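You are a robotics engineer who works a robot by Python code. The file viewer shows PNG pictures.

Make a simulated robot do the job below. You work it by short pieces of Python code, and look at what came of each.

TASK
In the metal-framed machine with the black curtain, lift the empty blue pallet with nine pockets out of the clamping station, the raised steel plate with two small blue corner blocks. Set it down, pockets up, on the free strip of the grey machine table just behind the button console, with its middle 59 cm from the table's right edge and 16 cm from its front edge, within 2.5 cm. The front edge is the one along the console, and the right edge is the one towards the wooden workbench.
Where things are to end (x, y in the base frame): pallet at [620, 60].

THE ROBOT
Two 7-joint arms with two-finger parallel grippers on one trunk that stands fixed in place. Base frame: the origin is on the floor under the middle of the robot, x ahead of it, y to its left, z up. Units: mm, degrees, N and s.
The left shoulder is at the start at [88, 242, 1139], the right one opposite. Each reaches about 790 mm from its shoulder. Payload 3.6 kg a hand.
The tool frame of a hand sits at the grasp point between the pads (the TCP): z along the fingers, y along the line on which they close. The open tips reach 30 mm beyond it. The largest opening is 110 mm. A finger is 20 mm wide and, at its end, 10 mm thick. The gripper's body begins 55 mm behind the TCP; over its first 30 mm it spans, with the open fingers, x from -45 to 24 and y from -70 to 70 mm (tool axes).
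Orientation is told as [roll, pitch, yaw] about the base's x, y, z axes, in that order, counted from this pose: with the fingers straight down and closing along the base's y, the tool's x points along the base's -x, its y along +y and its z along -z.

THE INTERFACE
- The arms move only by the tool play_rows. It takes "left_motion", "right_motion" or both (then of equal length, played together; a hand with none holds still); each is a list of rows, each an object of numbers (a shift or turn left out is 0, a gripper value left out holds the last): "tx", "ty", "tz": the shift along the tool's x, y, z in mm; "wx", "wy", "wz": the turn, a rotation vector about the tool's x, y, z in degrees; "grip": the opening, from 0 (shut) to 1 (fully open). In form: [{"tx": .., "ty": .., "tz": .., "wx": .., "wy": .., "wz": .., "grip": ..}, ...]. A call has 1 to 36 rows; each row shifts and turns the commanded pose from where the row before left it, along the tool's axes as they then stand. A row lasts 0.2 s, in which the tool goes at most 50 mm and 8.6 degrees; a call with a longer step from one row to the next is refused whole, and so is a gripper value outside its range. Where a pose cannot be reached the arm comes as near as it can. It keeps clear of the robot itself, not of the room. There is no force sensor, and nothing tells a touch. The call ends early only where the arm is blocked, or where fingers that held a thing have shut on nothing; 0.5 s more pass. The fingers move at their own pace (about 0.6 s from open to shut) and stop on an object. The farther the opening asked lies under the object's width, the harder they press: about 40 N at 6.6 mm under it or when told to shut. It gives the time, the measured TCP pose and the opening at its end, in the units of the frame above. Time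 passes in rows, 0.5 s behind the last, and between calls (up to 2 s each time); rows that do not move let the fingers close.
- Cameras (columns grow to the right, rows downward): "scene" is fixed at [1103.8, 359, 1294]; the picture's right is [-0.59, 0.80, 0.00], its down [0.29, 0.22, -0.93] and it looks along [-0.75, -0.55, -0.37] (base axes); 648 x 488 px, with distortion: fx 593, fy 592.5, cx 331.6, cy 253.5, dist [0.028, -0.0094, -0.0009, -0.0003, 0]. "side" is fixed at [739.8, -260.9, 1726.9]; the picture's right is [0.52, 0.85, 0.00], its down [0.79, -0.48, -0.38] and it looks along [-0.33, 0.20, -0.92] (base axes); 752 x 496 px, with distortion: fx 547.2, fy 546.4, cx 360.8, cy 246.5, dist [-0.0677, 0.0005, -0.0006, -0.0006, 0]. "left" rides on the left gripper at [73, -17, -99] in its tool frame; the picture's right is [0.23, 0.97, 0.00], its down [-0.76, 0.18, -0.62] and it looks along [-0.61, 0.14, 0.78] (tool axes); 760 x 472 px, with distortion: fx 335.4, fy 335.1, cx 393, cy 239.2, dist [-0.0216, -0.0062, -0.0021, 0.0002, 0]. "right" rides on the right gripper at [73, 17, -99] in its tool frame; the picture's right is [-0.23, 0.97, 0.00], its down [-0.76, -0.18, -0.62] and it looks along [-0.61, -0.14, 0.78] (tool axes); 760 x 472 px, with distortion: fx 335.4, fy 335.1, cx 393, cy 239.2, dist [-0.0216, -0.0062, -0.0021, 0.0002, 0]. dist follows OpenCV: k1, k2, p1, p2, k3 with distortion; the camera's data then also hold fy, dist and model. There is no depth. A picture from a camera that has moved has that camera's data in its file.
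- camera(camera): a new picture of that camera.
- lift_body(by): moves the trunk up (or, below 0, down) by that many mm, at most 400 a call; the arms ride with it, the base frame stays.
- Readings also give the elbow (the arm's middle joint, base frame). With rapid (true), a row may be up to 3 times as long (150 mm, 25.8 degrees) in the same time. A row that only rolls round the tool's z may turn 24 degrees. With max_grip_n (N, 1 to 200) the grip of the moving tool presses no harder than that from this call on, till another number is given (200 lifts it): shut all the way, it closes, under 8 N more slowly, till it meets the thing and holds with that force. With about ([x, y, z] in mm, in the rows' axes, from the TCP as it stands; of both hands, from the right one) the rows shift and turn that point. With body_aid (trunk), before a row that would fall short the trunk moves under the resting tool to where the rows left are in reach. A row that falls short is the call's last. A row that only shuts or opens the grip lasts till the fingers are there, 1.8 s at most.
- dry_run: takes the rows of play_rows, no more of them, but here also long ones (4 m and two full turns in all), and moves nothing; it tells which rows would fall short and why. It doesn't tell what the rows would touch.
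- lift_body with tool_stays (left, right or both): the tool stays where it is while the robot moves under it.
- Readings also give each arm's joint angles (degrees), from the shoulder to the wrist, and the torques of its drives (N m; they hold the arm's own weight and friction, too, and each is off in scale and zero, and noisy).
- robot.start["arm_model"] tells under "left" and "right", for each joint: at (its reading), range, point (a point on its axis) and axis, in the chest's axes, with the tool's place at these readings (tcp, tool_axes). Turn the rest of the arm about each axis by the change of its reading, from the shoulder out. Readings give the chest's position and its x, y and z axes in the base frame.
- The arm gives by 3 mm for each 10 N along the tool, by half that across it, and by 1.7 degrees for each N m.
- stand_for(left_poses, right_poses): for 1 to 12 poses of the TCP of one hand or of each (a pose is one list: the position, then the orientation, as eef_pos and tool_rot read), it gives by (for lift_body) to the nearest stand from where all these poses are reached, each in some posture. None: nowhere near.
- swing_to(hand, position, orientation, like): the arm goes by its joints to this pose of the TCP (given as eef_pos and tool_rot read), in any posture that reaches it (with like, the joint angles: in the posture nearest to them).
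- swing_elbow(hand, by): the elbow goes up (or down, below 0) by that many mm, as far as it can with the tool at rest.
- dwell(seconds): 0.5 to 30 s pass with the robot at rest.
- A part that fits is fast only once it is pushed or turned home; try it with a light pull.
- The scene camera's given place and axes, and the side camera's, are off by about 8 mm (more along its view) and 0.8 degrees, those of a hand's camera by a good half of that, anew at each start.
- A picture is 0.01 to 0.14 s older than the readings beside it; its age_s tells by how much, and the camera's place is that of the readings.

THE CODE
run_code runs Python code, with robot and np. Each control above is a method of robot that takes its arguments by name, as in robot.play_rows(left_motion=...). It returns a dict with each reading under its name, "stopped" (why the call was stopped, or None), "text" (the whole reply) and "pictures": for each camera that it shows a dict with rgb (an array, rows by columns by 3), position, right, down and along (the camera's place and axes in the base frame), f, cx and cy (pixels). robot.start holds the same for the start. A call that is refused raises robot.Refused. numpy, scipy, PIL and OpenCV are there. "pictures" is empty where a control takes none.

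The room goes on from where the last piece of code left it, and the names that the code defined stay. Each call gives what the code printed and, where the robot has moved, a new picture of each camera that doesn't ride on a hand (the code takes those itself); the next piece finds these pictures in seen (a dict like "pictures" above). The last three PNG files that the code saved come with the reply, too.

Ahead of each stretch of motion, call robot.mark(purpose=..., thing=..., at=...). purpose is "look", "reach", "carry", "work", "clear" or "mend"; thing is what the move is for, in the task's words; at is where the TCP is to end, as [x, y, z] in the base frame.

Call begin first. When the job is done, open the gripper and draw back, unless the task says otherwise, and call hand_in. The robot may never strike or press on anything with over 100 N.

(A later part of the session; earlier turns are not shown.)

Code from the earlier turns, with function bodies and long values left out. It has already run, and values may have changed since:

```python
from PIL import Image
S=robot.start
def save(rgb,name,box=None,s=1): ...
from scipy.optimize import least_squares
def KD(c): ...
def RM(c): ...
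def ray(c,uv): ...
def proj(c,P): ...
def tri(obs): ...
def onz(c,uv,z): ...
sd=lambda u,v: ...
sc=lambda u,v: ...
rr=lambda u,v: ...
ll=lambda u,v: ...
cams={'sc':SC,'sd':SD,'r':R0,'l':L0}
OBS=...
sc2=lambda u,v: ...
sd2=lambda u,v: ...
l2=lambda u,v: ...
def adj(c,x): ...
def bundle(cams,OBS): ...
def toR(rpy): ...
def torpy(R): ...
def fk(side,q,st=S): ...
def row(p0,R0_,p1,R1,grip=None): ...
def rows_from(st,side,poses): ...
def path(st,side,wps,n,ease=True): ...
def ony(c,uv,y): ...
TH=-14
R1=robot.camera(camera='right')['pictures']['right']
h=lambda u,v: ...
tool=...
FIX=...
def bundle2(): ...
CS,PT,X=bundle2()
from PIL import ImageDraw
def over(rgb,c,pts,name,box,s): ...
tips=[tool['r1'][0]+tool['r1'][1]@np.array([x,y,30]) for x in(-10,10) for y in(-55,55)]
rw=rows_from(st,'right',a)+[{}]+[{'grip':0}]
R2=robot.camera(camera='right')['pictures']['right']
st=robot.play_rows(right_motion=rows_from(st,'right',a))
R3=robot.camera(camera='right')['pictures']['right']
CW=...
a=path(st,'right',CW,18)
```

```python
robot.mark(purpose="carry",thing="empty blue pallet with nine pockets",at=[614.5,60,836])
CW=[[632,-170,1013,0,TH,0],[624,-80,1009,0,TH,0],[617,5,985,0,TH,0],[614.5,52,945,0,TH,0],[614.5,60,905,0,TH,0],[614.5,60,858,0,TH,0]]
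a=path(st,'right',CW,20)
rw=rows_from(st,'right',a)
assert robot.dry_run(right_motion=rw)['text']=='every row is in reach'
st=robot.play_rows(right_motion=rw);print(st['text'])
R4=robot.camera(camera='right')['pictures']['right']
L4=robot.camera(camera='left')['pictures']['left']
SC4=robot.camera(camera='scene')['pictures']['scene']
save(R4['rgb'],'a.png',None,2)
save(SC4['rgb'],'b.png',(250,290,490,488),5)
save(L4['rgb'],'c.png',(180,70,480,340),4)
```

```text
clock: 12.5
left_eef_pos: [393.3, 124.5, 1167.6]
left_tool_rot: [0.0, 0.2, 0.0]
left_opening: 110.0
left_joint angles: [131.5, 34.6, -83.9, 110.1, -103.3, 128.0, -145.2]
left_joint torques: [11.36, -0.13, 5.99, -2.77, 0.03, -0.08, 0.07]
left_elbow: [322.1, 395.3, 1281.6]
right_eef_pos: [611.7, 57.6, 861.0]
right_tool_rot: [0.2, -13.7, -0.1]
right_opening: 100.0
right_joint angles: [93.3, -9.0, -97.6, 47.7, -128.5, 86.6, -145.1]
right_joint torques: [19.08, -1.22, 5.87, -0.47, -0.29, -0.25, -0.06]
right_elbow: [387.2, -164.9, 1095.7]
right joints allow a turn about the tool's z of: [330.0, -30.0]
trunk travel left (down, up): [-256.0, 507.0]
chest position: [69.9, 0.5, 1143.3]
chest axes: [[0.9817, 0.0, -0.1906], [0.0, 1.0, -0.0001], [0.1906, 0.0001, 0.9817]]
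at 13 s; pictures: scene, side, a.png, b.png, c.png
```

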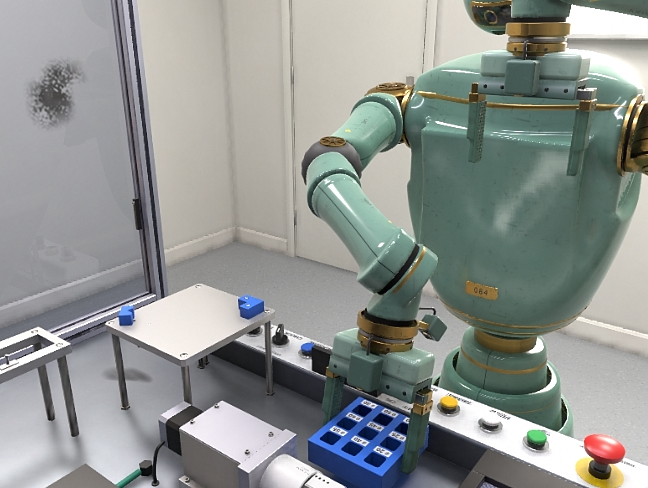

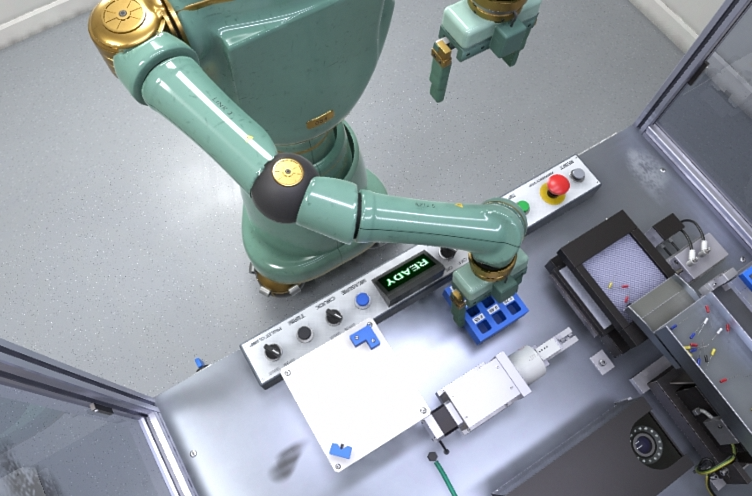

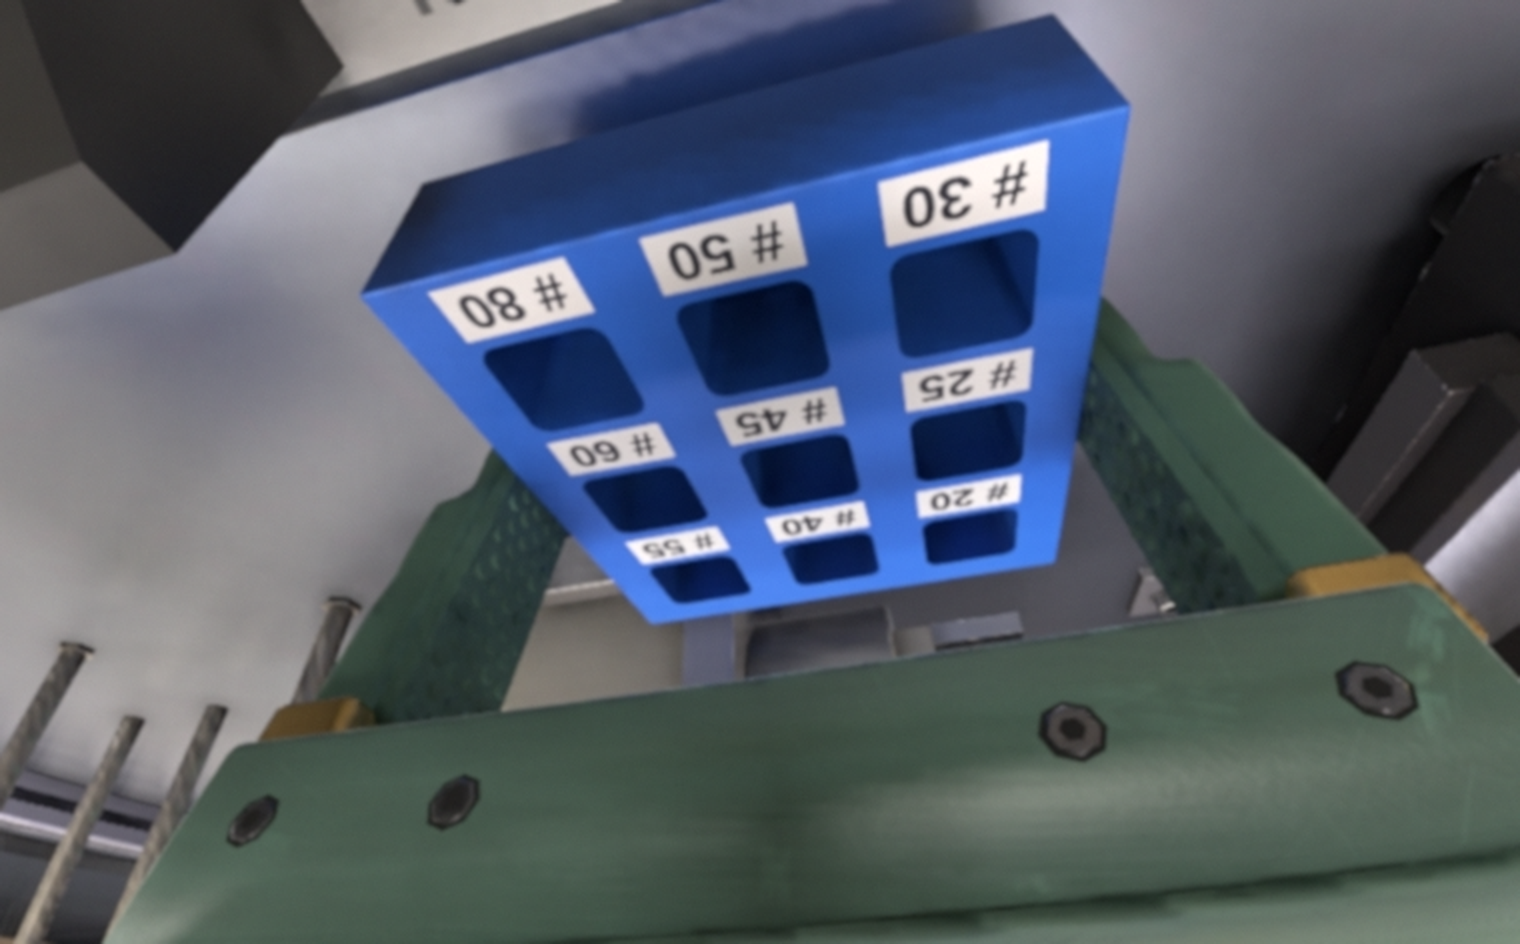

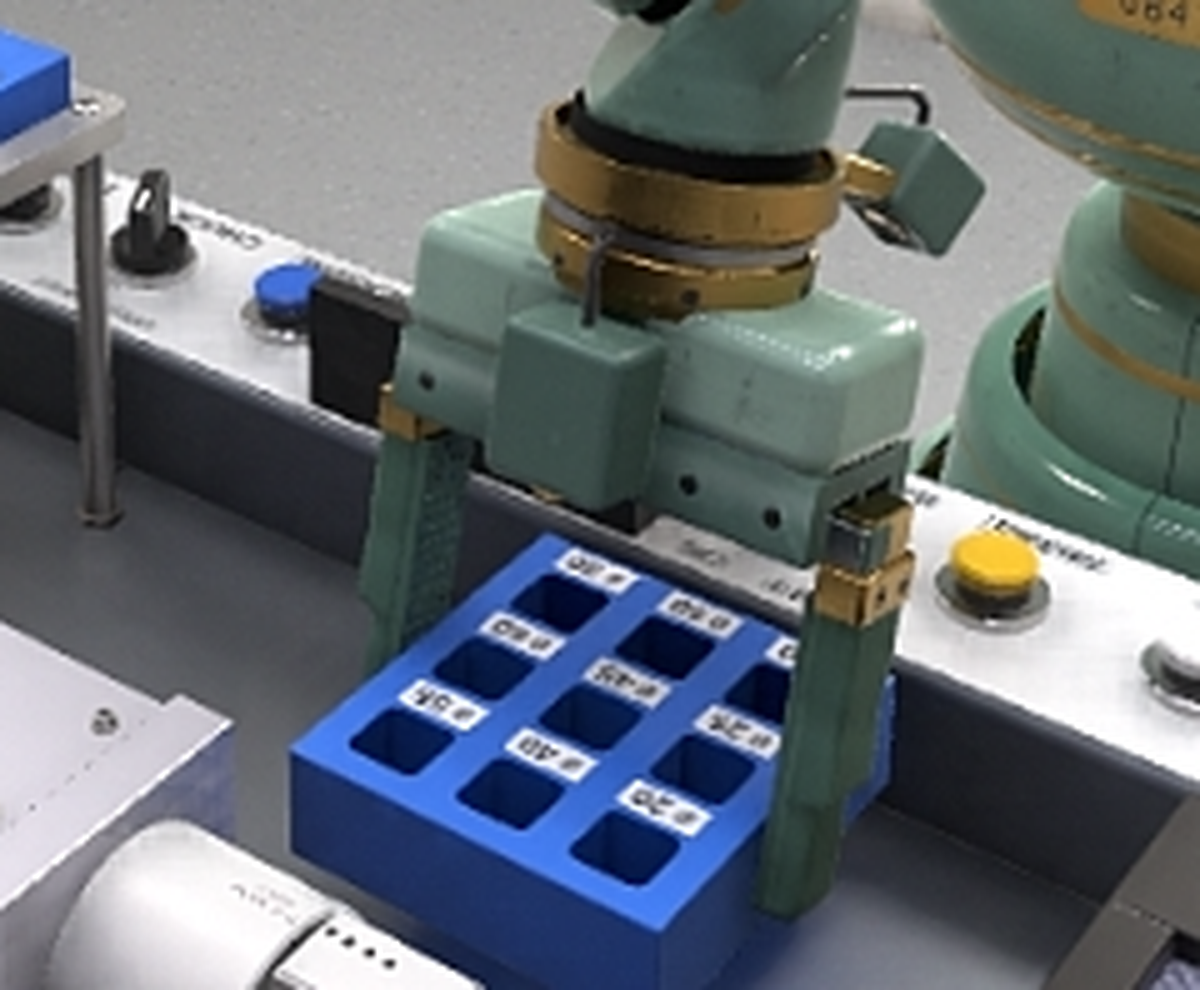

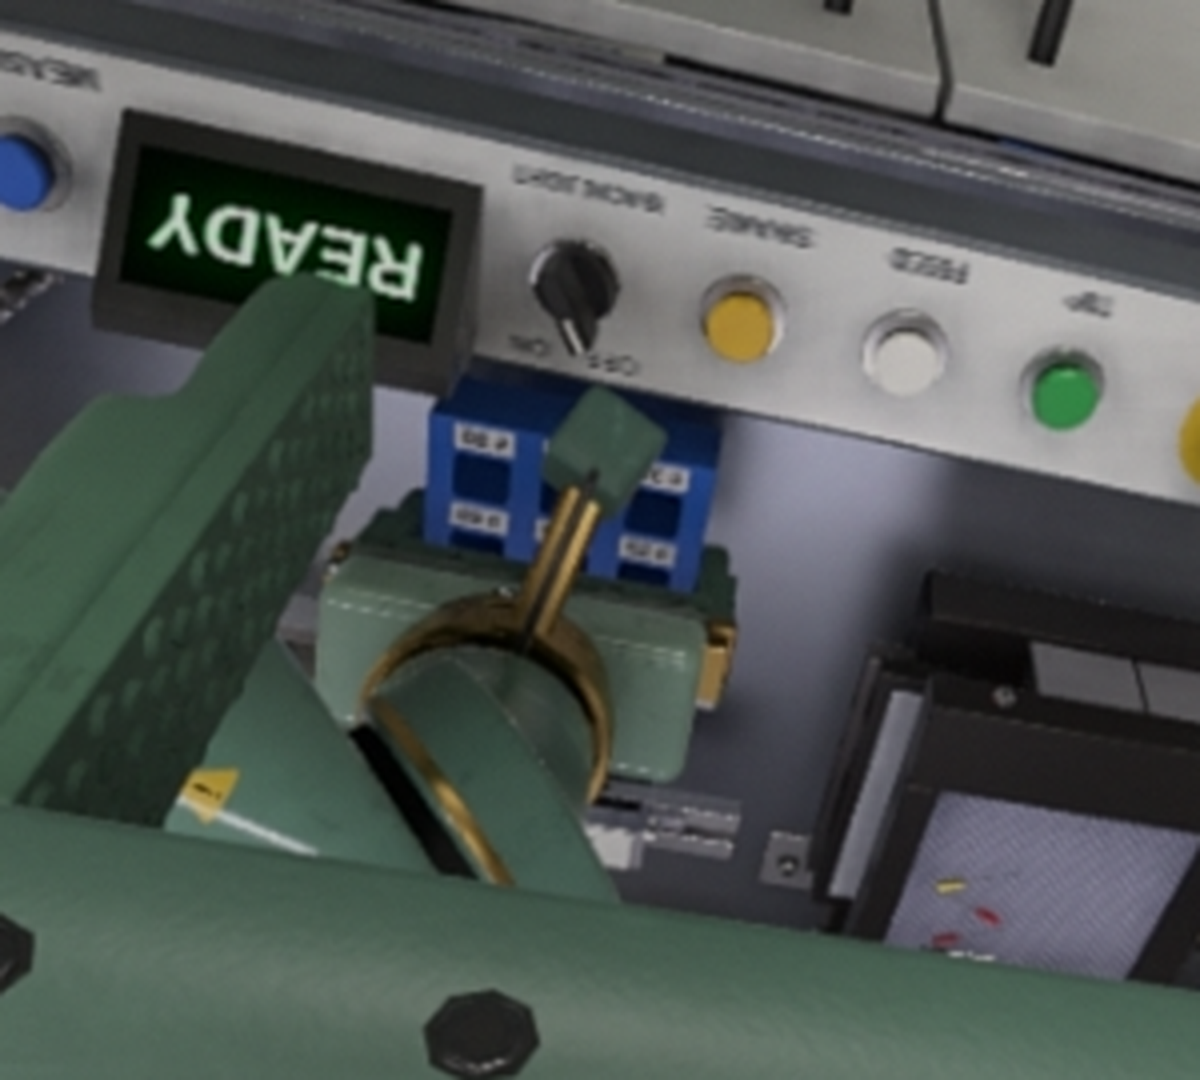

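```python
s4=lambda u,v:(250+u/5-.5,290+v/5-.5)
l4=lambda u,v:(180+u/4-.5,70+v/4-.5)
def rcam(c,st_):
    R=toR(st_['right_tool_rot']);return adj(c,np.r_[R@X[3,:3],R@X[3,3:]])
r4=rcam(R4,st);l4c=adj(L4,X[2])
print('A',tri([(CS['sc'],s4(549,533)),(r4,h(362,295)),(l4c,l4(432,410))]))
print('B',tri([(CS['sc'],s4(896,679)),(r4,h(1130,104)),(l4c,l4(716,466))]))
print('C',tri([(CS['sc'],s4(662,930)),(r4,h(1056,563))]))
print('D',tri([(CS['sc'],s4(290,748)),(r4,h(650,624))]))
print('dispBL',tri([(CS['sc'],OBS['dispBL']['sc']),(r4,h(177,250))]),PT['dispBL'])
# table height from the leg feet
for nm,c,uv,P in [('FL',CS['sc'],s4(100,518),PT['sFL']),('BL',r4,h(342,605),PT['sBL']),('BR',r4,h(76,648),PT['sBR']),('BR',CS['sc'],(125,407.5),PT['sBR'])]:
    o,d=ray(c,uv);t=np.dot(P[:2]-o[:2],d[:2])/np.dot(d[:2],d[:2]);print(nm,(o+t*d).round(1))
o,d=ray(CS['sc'],sc(472,462));P=PT['C'];t=np.dot(P[:2]-o[:2],d[:2])/np.dot(d[:2],d[:2]);print('C bottom at start',o+t*d)
```

```text
A (array([564.47468545,  10.61627407, 850.62881406]), [array([0.3, 0.7]), array([-5.3,  0. ]), array([0.2, 0.4])])
B (array([564.08972124, 108.84127531, 850.99102135]), [array([-0.1, -0. ]), array([-0.4, -3.1]), array([0.1, 0.4])])
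C (array([668.38579097, 109.25272536, 850.91217959]), [array([0.4, 0.1]), array([-0.8,  0.5])])
D (array([668.92187331,   9.51619222, 850.00755727]), [array([0.5, 0.7]), array([-1.4,  1.3])])
dispBL (array([542.20483756,  22.62393867, 879.59227375]), [array([0.7, 1.2]), array([-10.7,   5.4])]) [541.14663901  21.19873832 879.76174442]
FL [ 569.2 -142.4  796.6]
BL [ 714.8 -140.8  796.2]
BR [ 716.5 -281.8  794.3]
BR [ 713.8 -280.9  796.8]
C bottom at start [ 694.4509136  -163.48173924  931.16490917]
at 13 s; pictures: none, as the robot has not moved
```

```python
robot.mark(purpose="carry",thing="empty blue pallet with nine pockets",at=[614.7,59,833.5])
a=path(st,'right',[[614,58.7,846,0,TH,0],[614.7,59,833.3,0,-14.1,0]],6)
st=robot.play_rows(right_motion=rows_from(st,'right',a));print(st['text'])
R5=robot.camera(camera='right')['pictures']['right']
SC5=robot.camera(camera='scene')['pictures']['scene']
save(R5['rgb'],'a.png',None,2)
save(SC5['rgb'],'b.png',(250,290,490,488),5)
```

```text
clock: 14.0
left_eef_pos: [392.6, 124.4, 1167.7]
left_tool_rot: [0.0, 0.2, 0.0]
left_opening: 110.0
left_joint angles: [131.5, 34.6, -83.9, 110.1, -103.3, 128.0, -145.2]
left_joint torques: [11.23, 0.1, 6.15, -2.62, 0.0, -0.11, 0.07]
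left_elbow: [322.1, 395.3, 1281.6]
right_eef_pos: [615.1, 59.8, 835.0]
right_tool_rot: [-0.2, -14.3, 0.5]
right_opening: 100.0
right_joint angles: [90.5, -11.1, -98.4, 42.9, -128.8, 83.5, -146.2]
right_joint torques: [14.98, -0.87, 3.85, -0.19, -0.13, -0.4, -0.07]
right_elbow: [382.2, -155.6, 1080.2]
right joints allow a turn about the tool's z of: [330.0, -30.0]
trunk travel left (down, up): [-256.0, 507.0]
chest position: [68.1, -0.6, 1143.2]
chest axes: [[0.9818, -0.0001, -0.1898], [0.0001, 1.0, -0.0001], [0.1898, 0.0, 0.9818]]
at 14 s; pictures: scene, side, a.png, b.png
```

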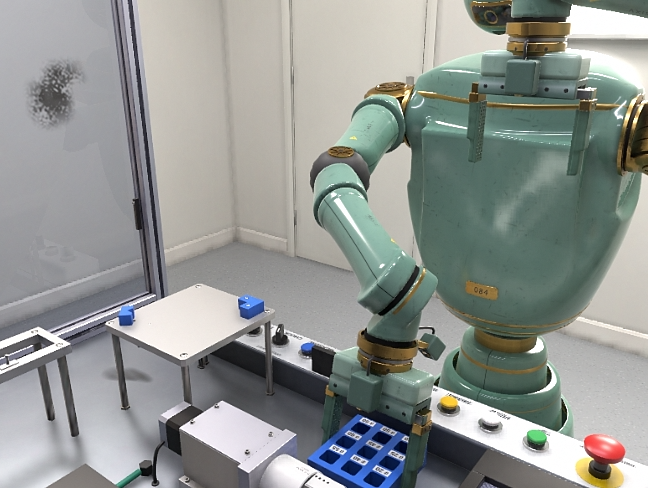

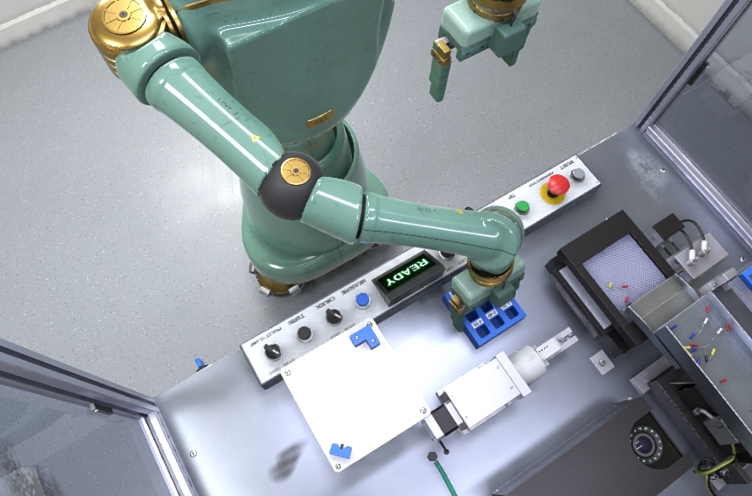

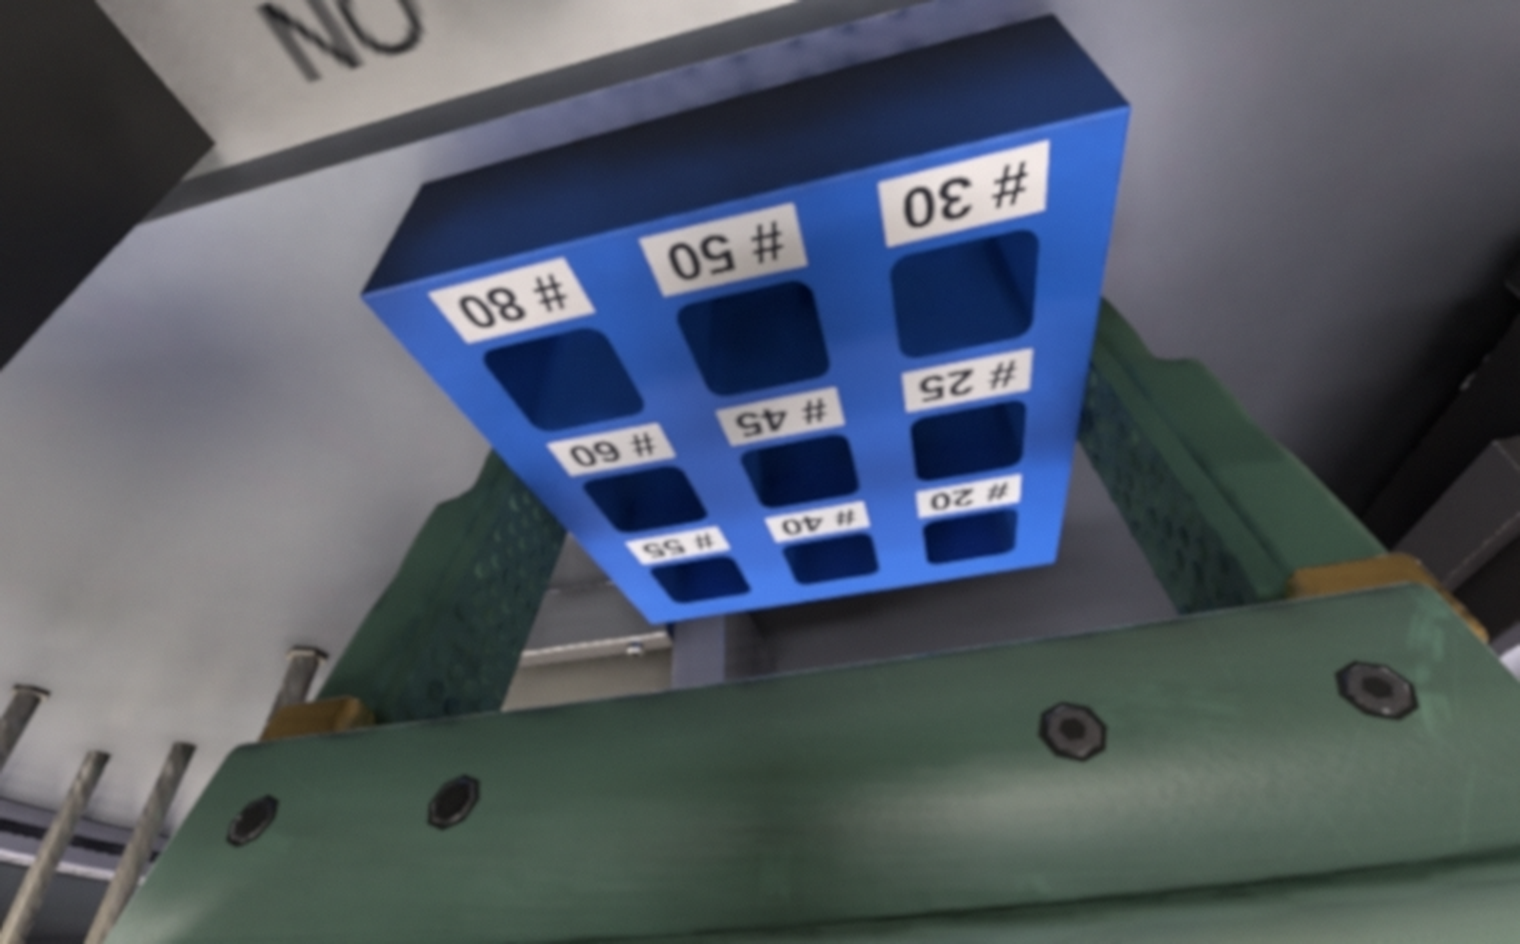

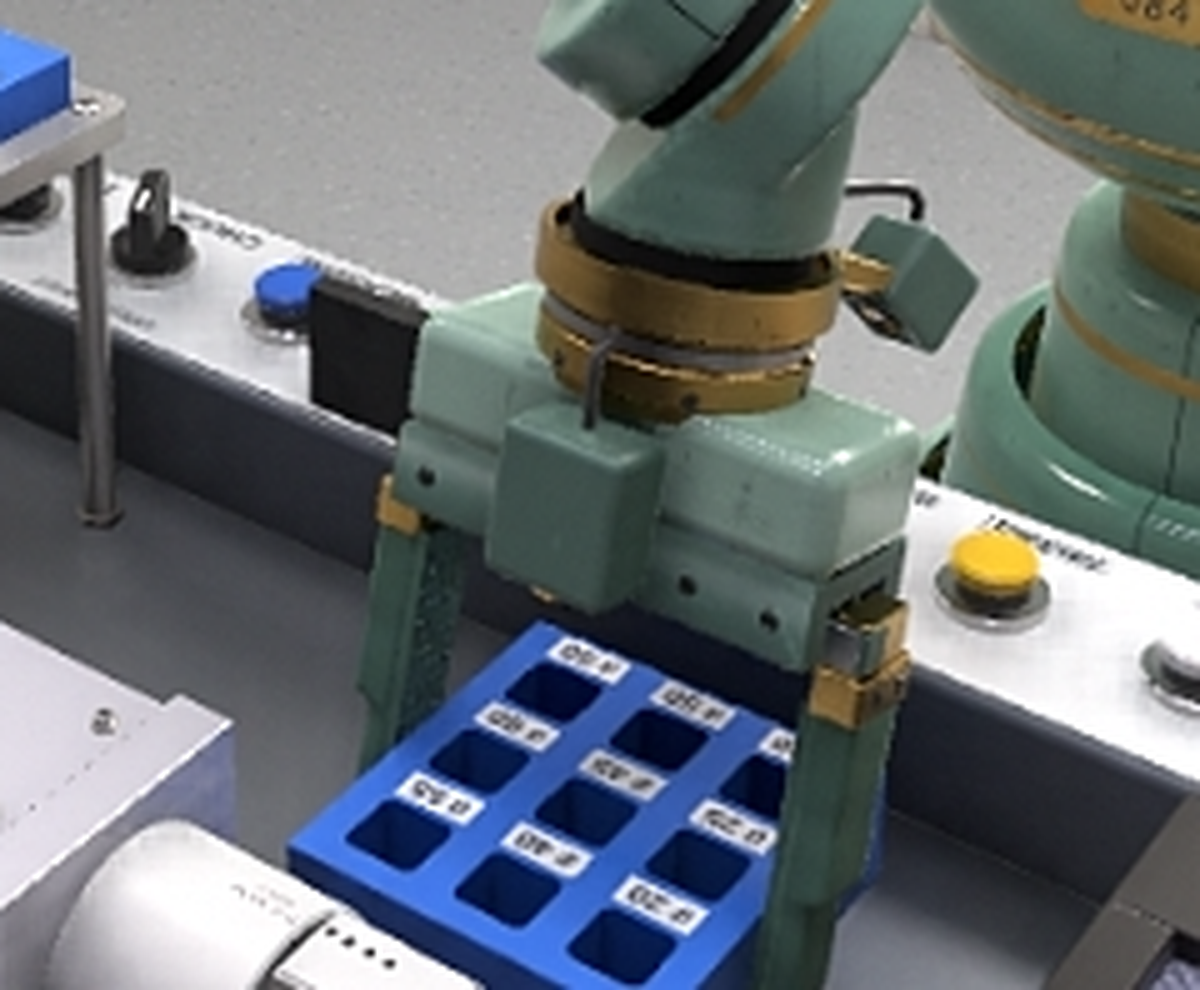

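```python
robot.mark(purpose="clear",thing="empty blue pallet with nine pockets",at=[490,-110,1050])
a=path(st,'right',[[615,59.8,872,0,-14.1,0.2],[612,59,925,0,TH,0],[570,5,1000,0,TH,0],[490,-110,1050,0,TH,0]],15)
rw=[{'grip':1}]+rows_from(st,'right',a)
d=robot.dry_run(right_motion=rw)['text'];print(d)
assert d=='every row is in reach'
st=robot.play_rows(right_motion=rw);print(st['text'])
SC6=robot.camera(camera='scene')['pictures']['scene'];SD6=robot.camera(camera='side')['pictures']['side'];L6=robot.camera(camera='left')['pictures']['left']
goal=[[620+x,60+y,825] for x in(-52,52) for y in(-50,50)]+[[620,60,825]]
over(SC6['rgb'],CS['sc'],goal,'a.png',(250,290,490,488),5)
over(SD6['rgb'],CS['sd'],goal,'b.png',(380,200,580,380),6)
over(L6['rgb'],adj(L6,X[2]),goal,'c.png',(180,70,480,340),4)
```

```text
every row is in reach
clock: 17.8
left_eef_pos: [392.9, 124.5, 1167.7]
left_tool_rot: [0.0, 0.2, 0.0]
left_opening: 110.0
left_joint angles: [131.5, 34.6, -83.9, 110.1, -103.3, 128.0, -145.3]
left_joint torques: [12.0, -0.65, 6.08, -2.71, -0.06, -0.09, 0.05]
left_elbow: [322.1, 395.3, 1281.6]
right_eef_pos: [489.7, -110.4, 1047.7]
right_tool_rot: [0.3, -13.9, -0.1]
right_opening: 110.1
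right_joint angles: [116.3, 32.8, -90.7, 110.6, -123.7, 108.7, -137.0]
right_joint torques: [14.93, -1.29, 6.85, -2.25, -0.18, -0.05, -0.1]
right_elbow: [353.4, -385.1, 1213.2]
right joints allow a turn about the tool's z of: [330.0, -40.0]
trunk travel left (down, up): [-256.0, 507.0]
chest position: [68.6, -0.7, 1142.8]
chest axes: [[0.9817, 0.0, -0.1905], [0.0, 1.0, 0.0], [0.1905, 0.0, 0.9817]]
at 18 s; pictures: scene, side, a.png, b.png, c.png
```

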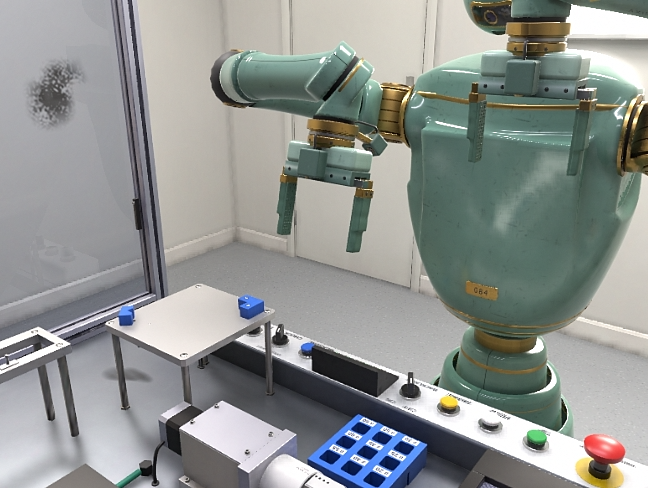

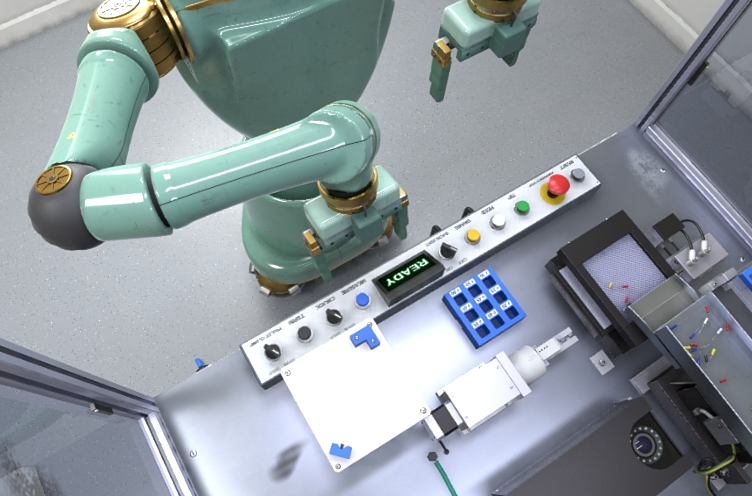

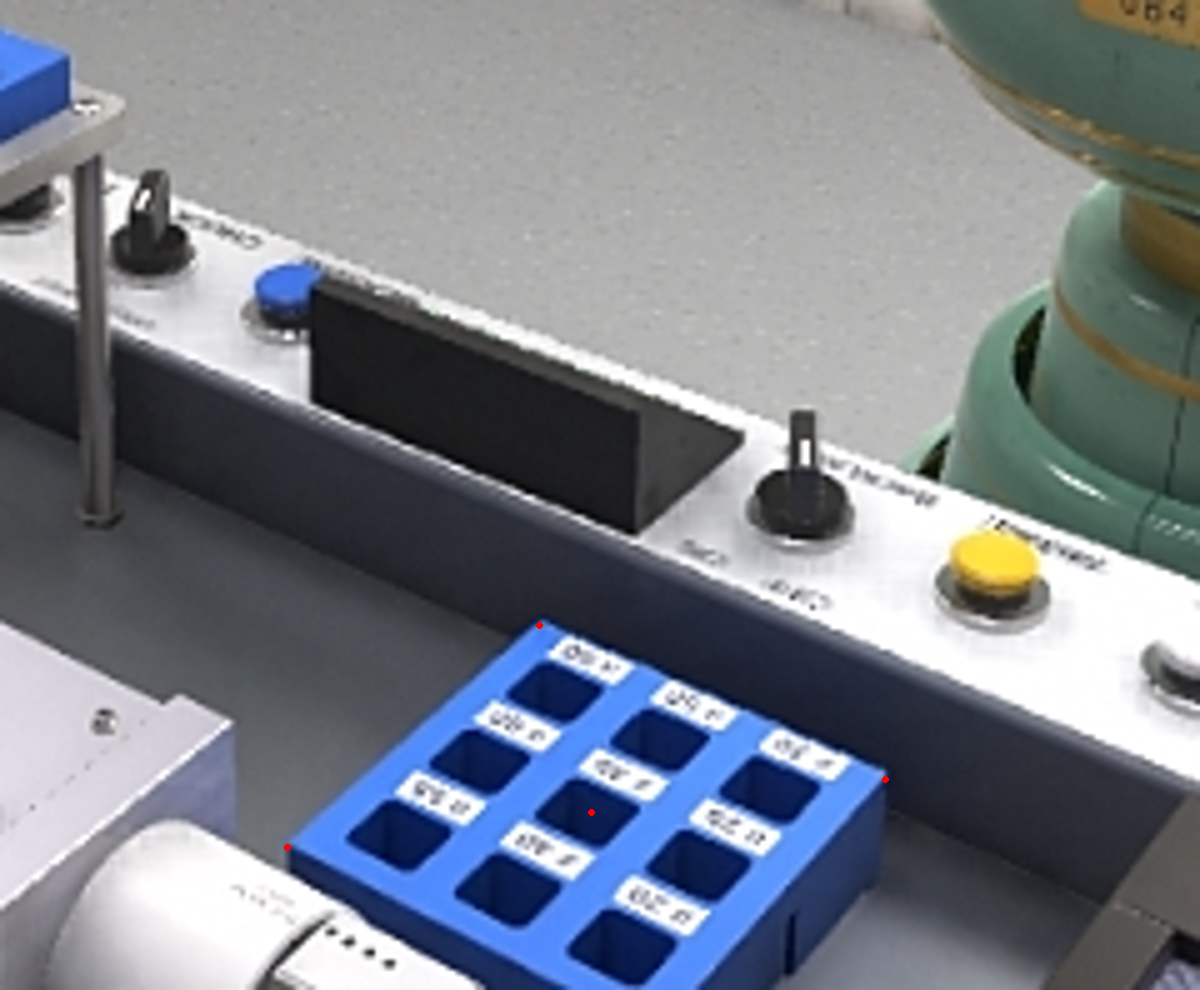

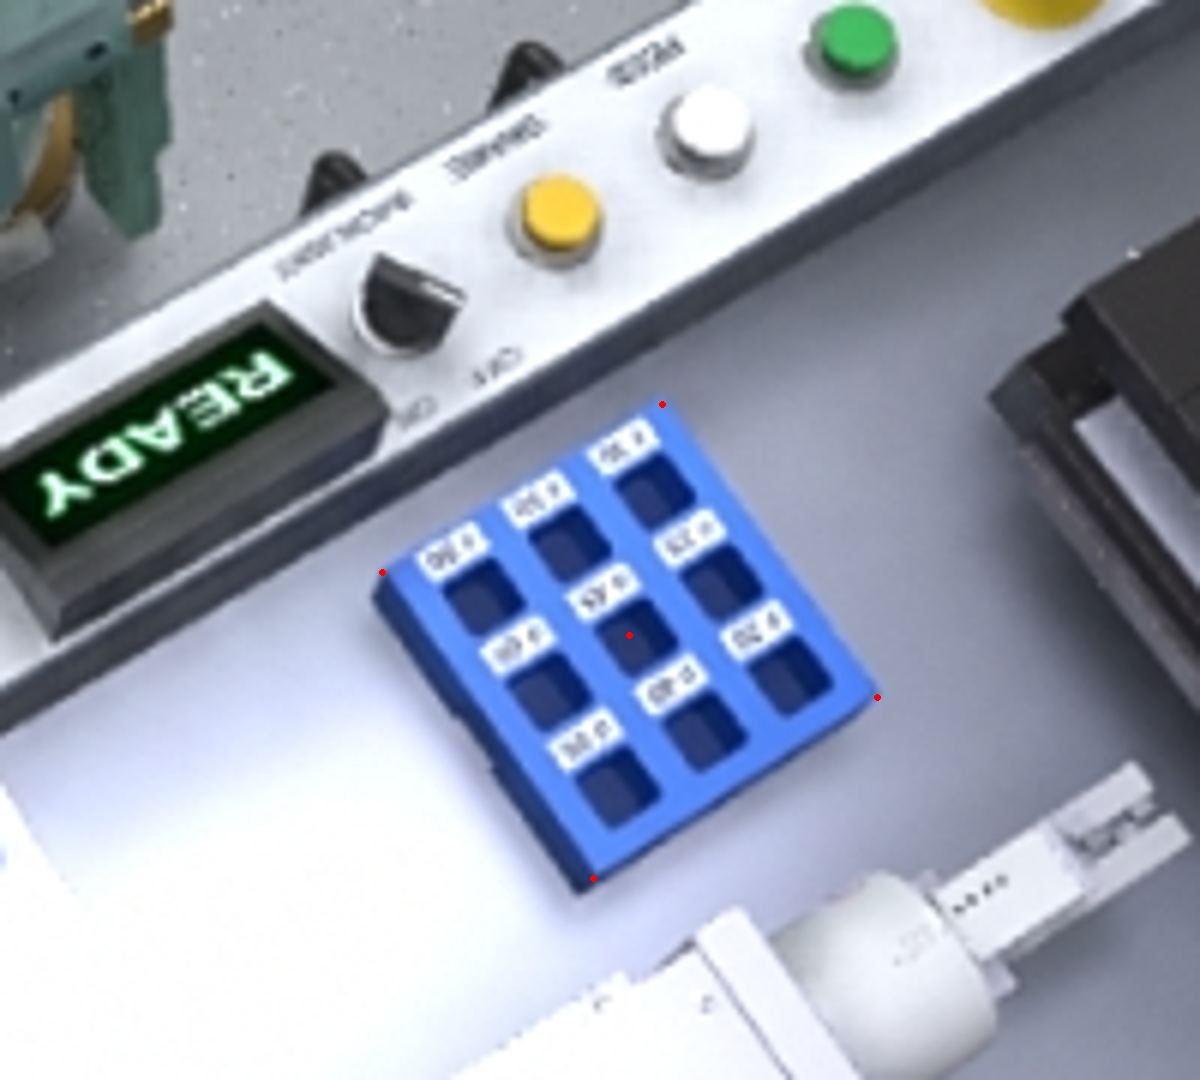

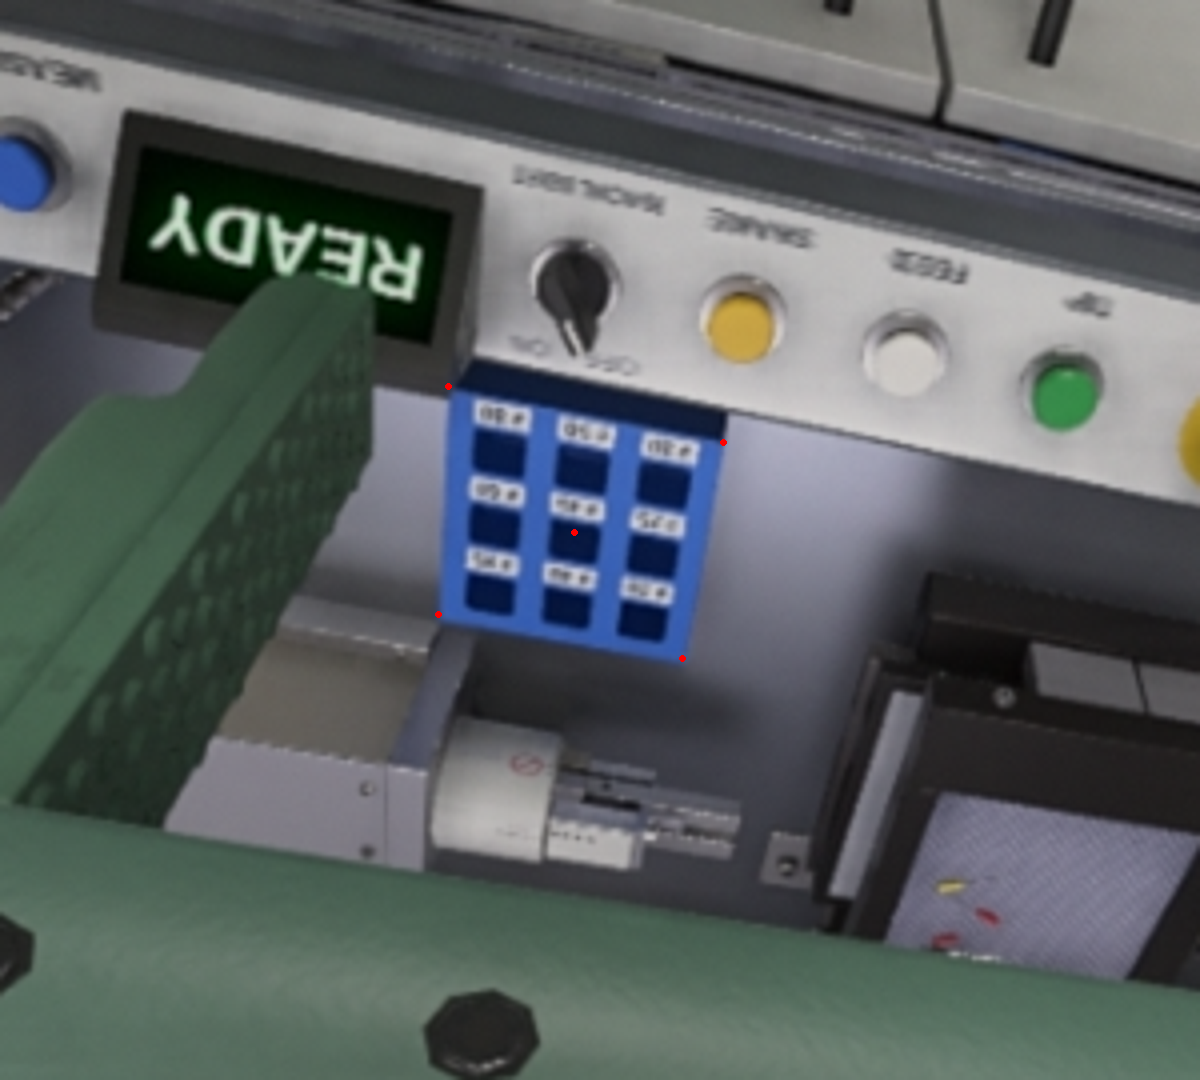

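Request:
hand_in()

```text
Handed in.
```

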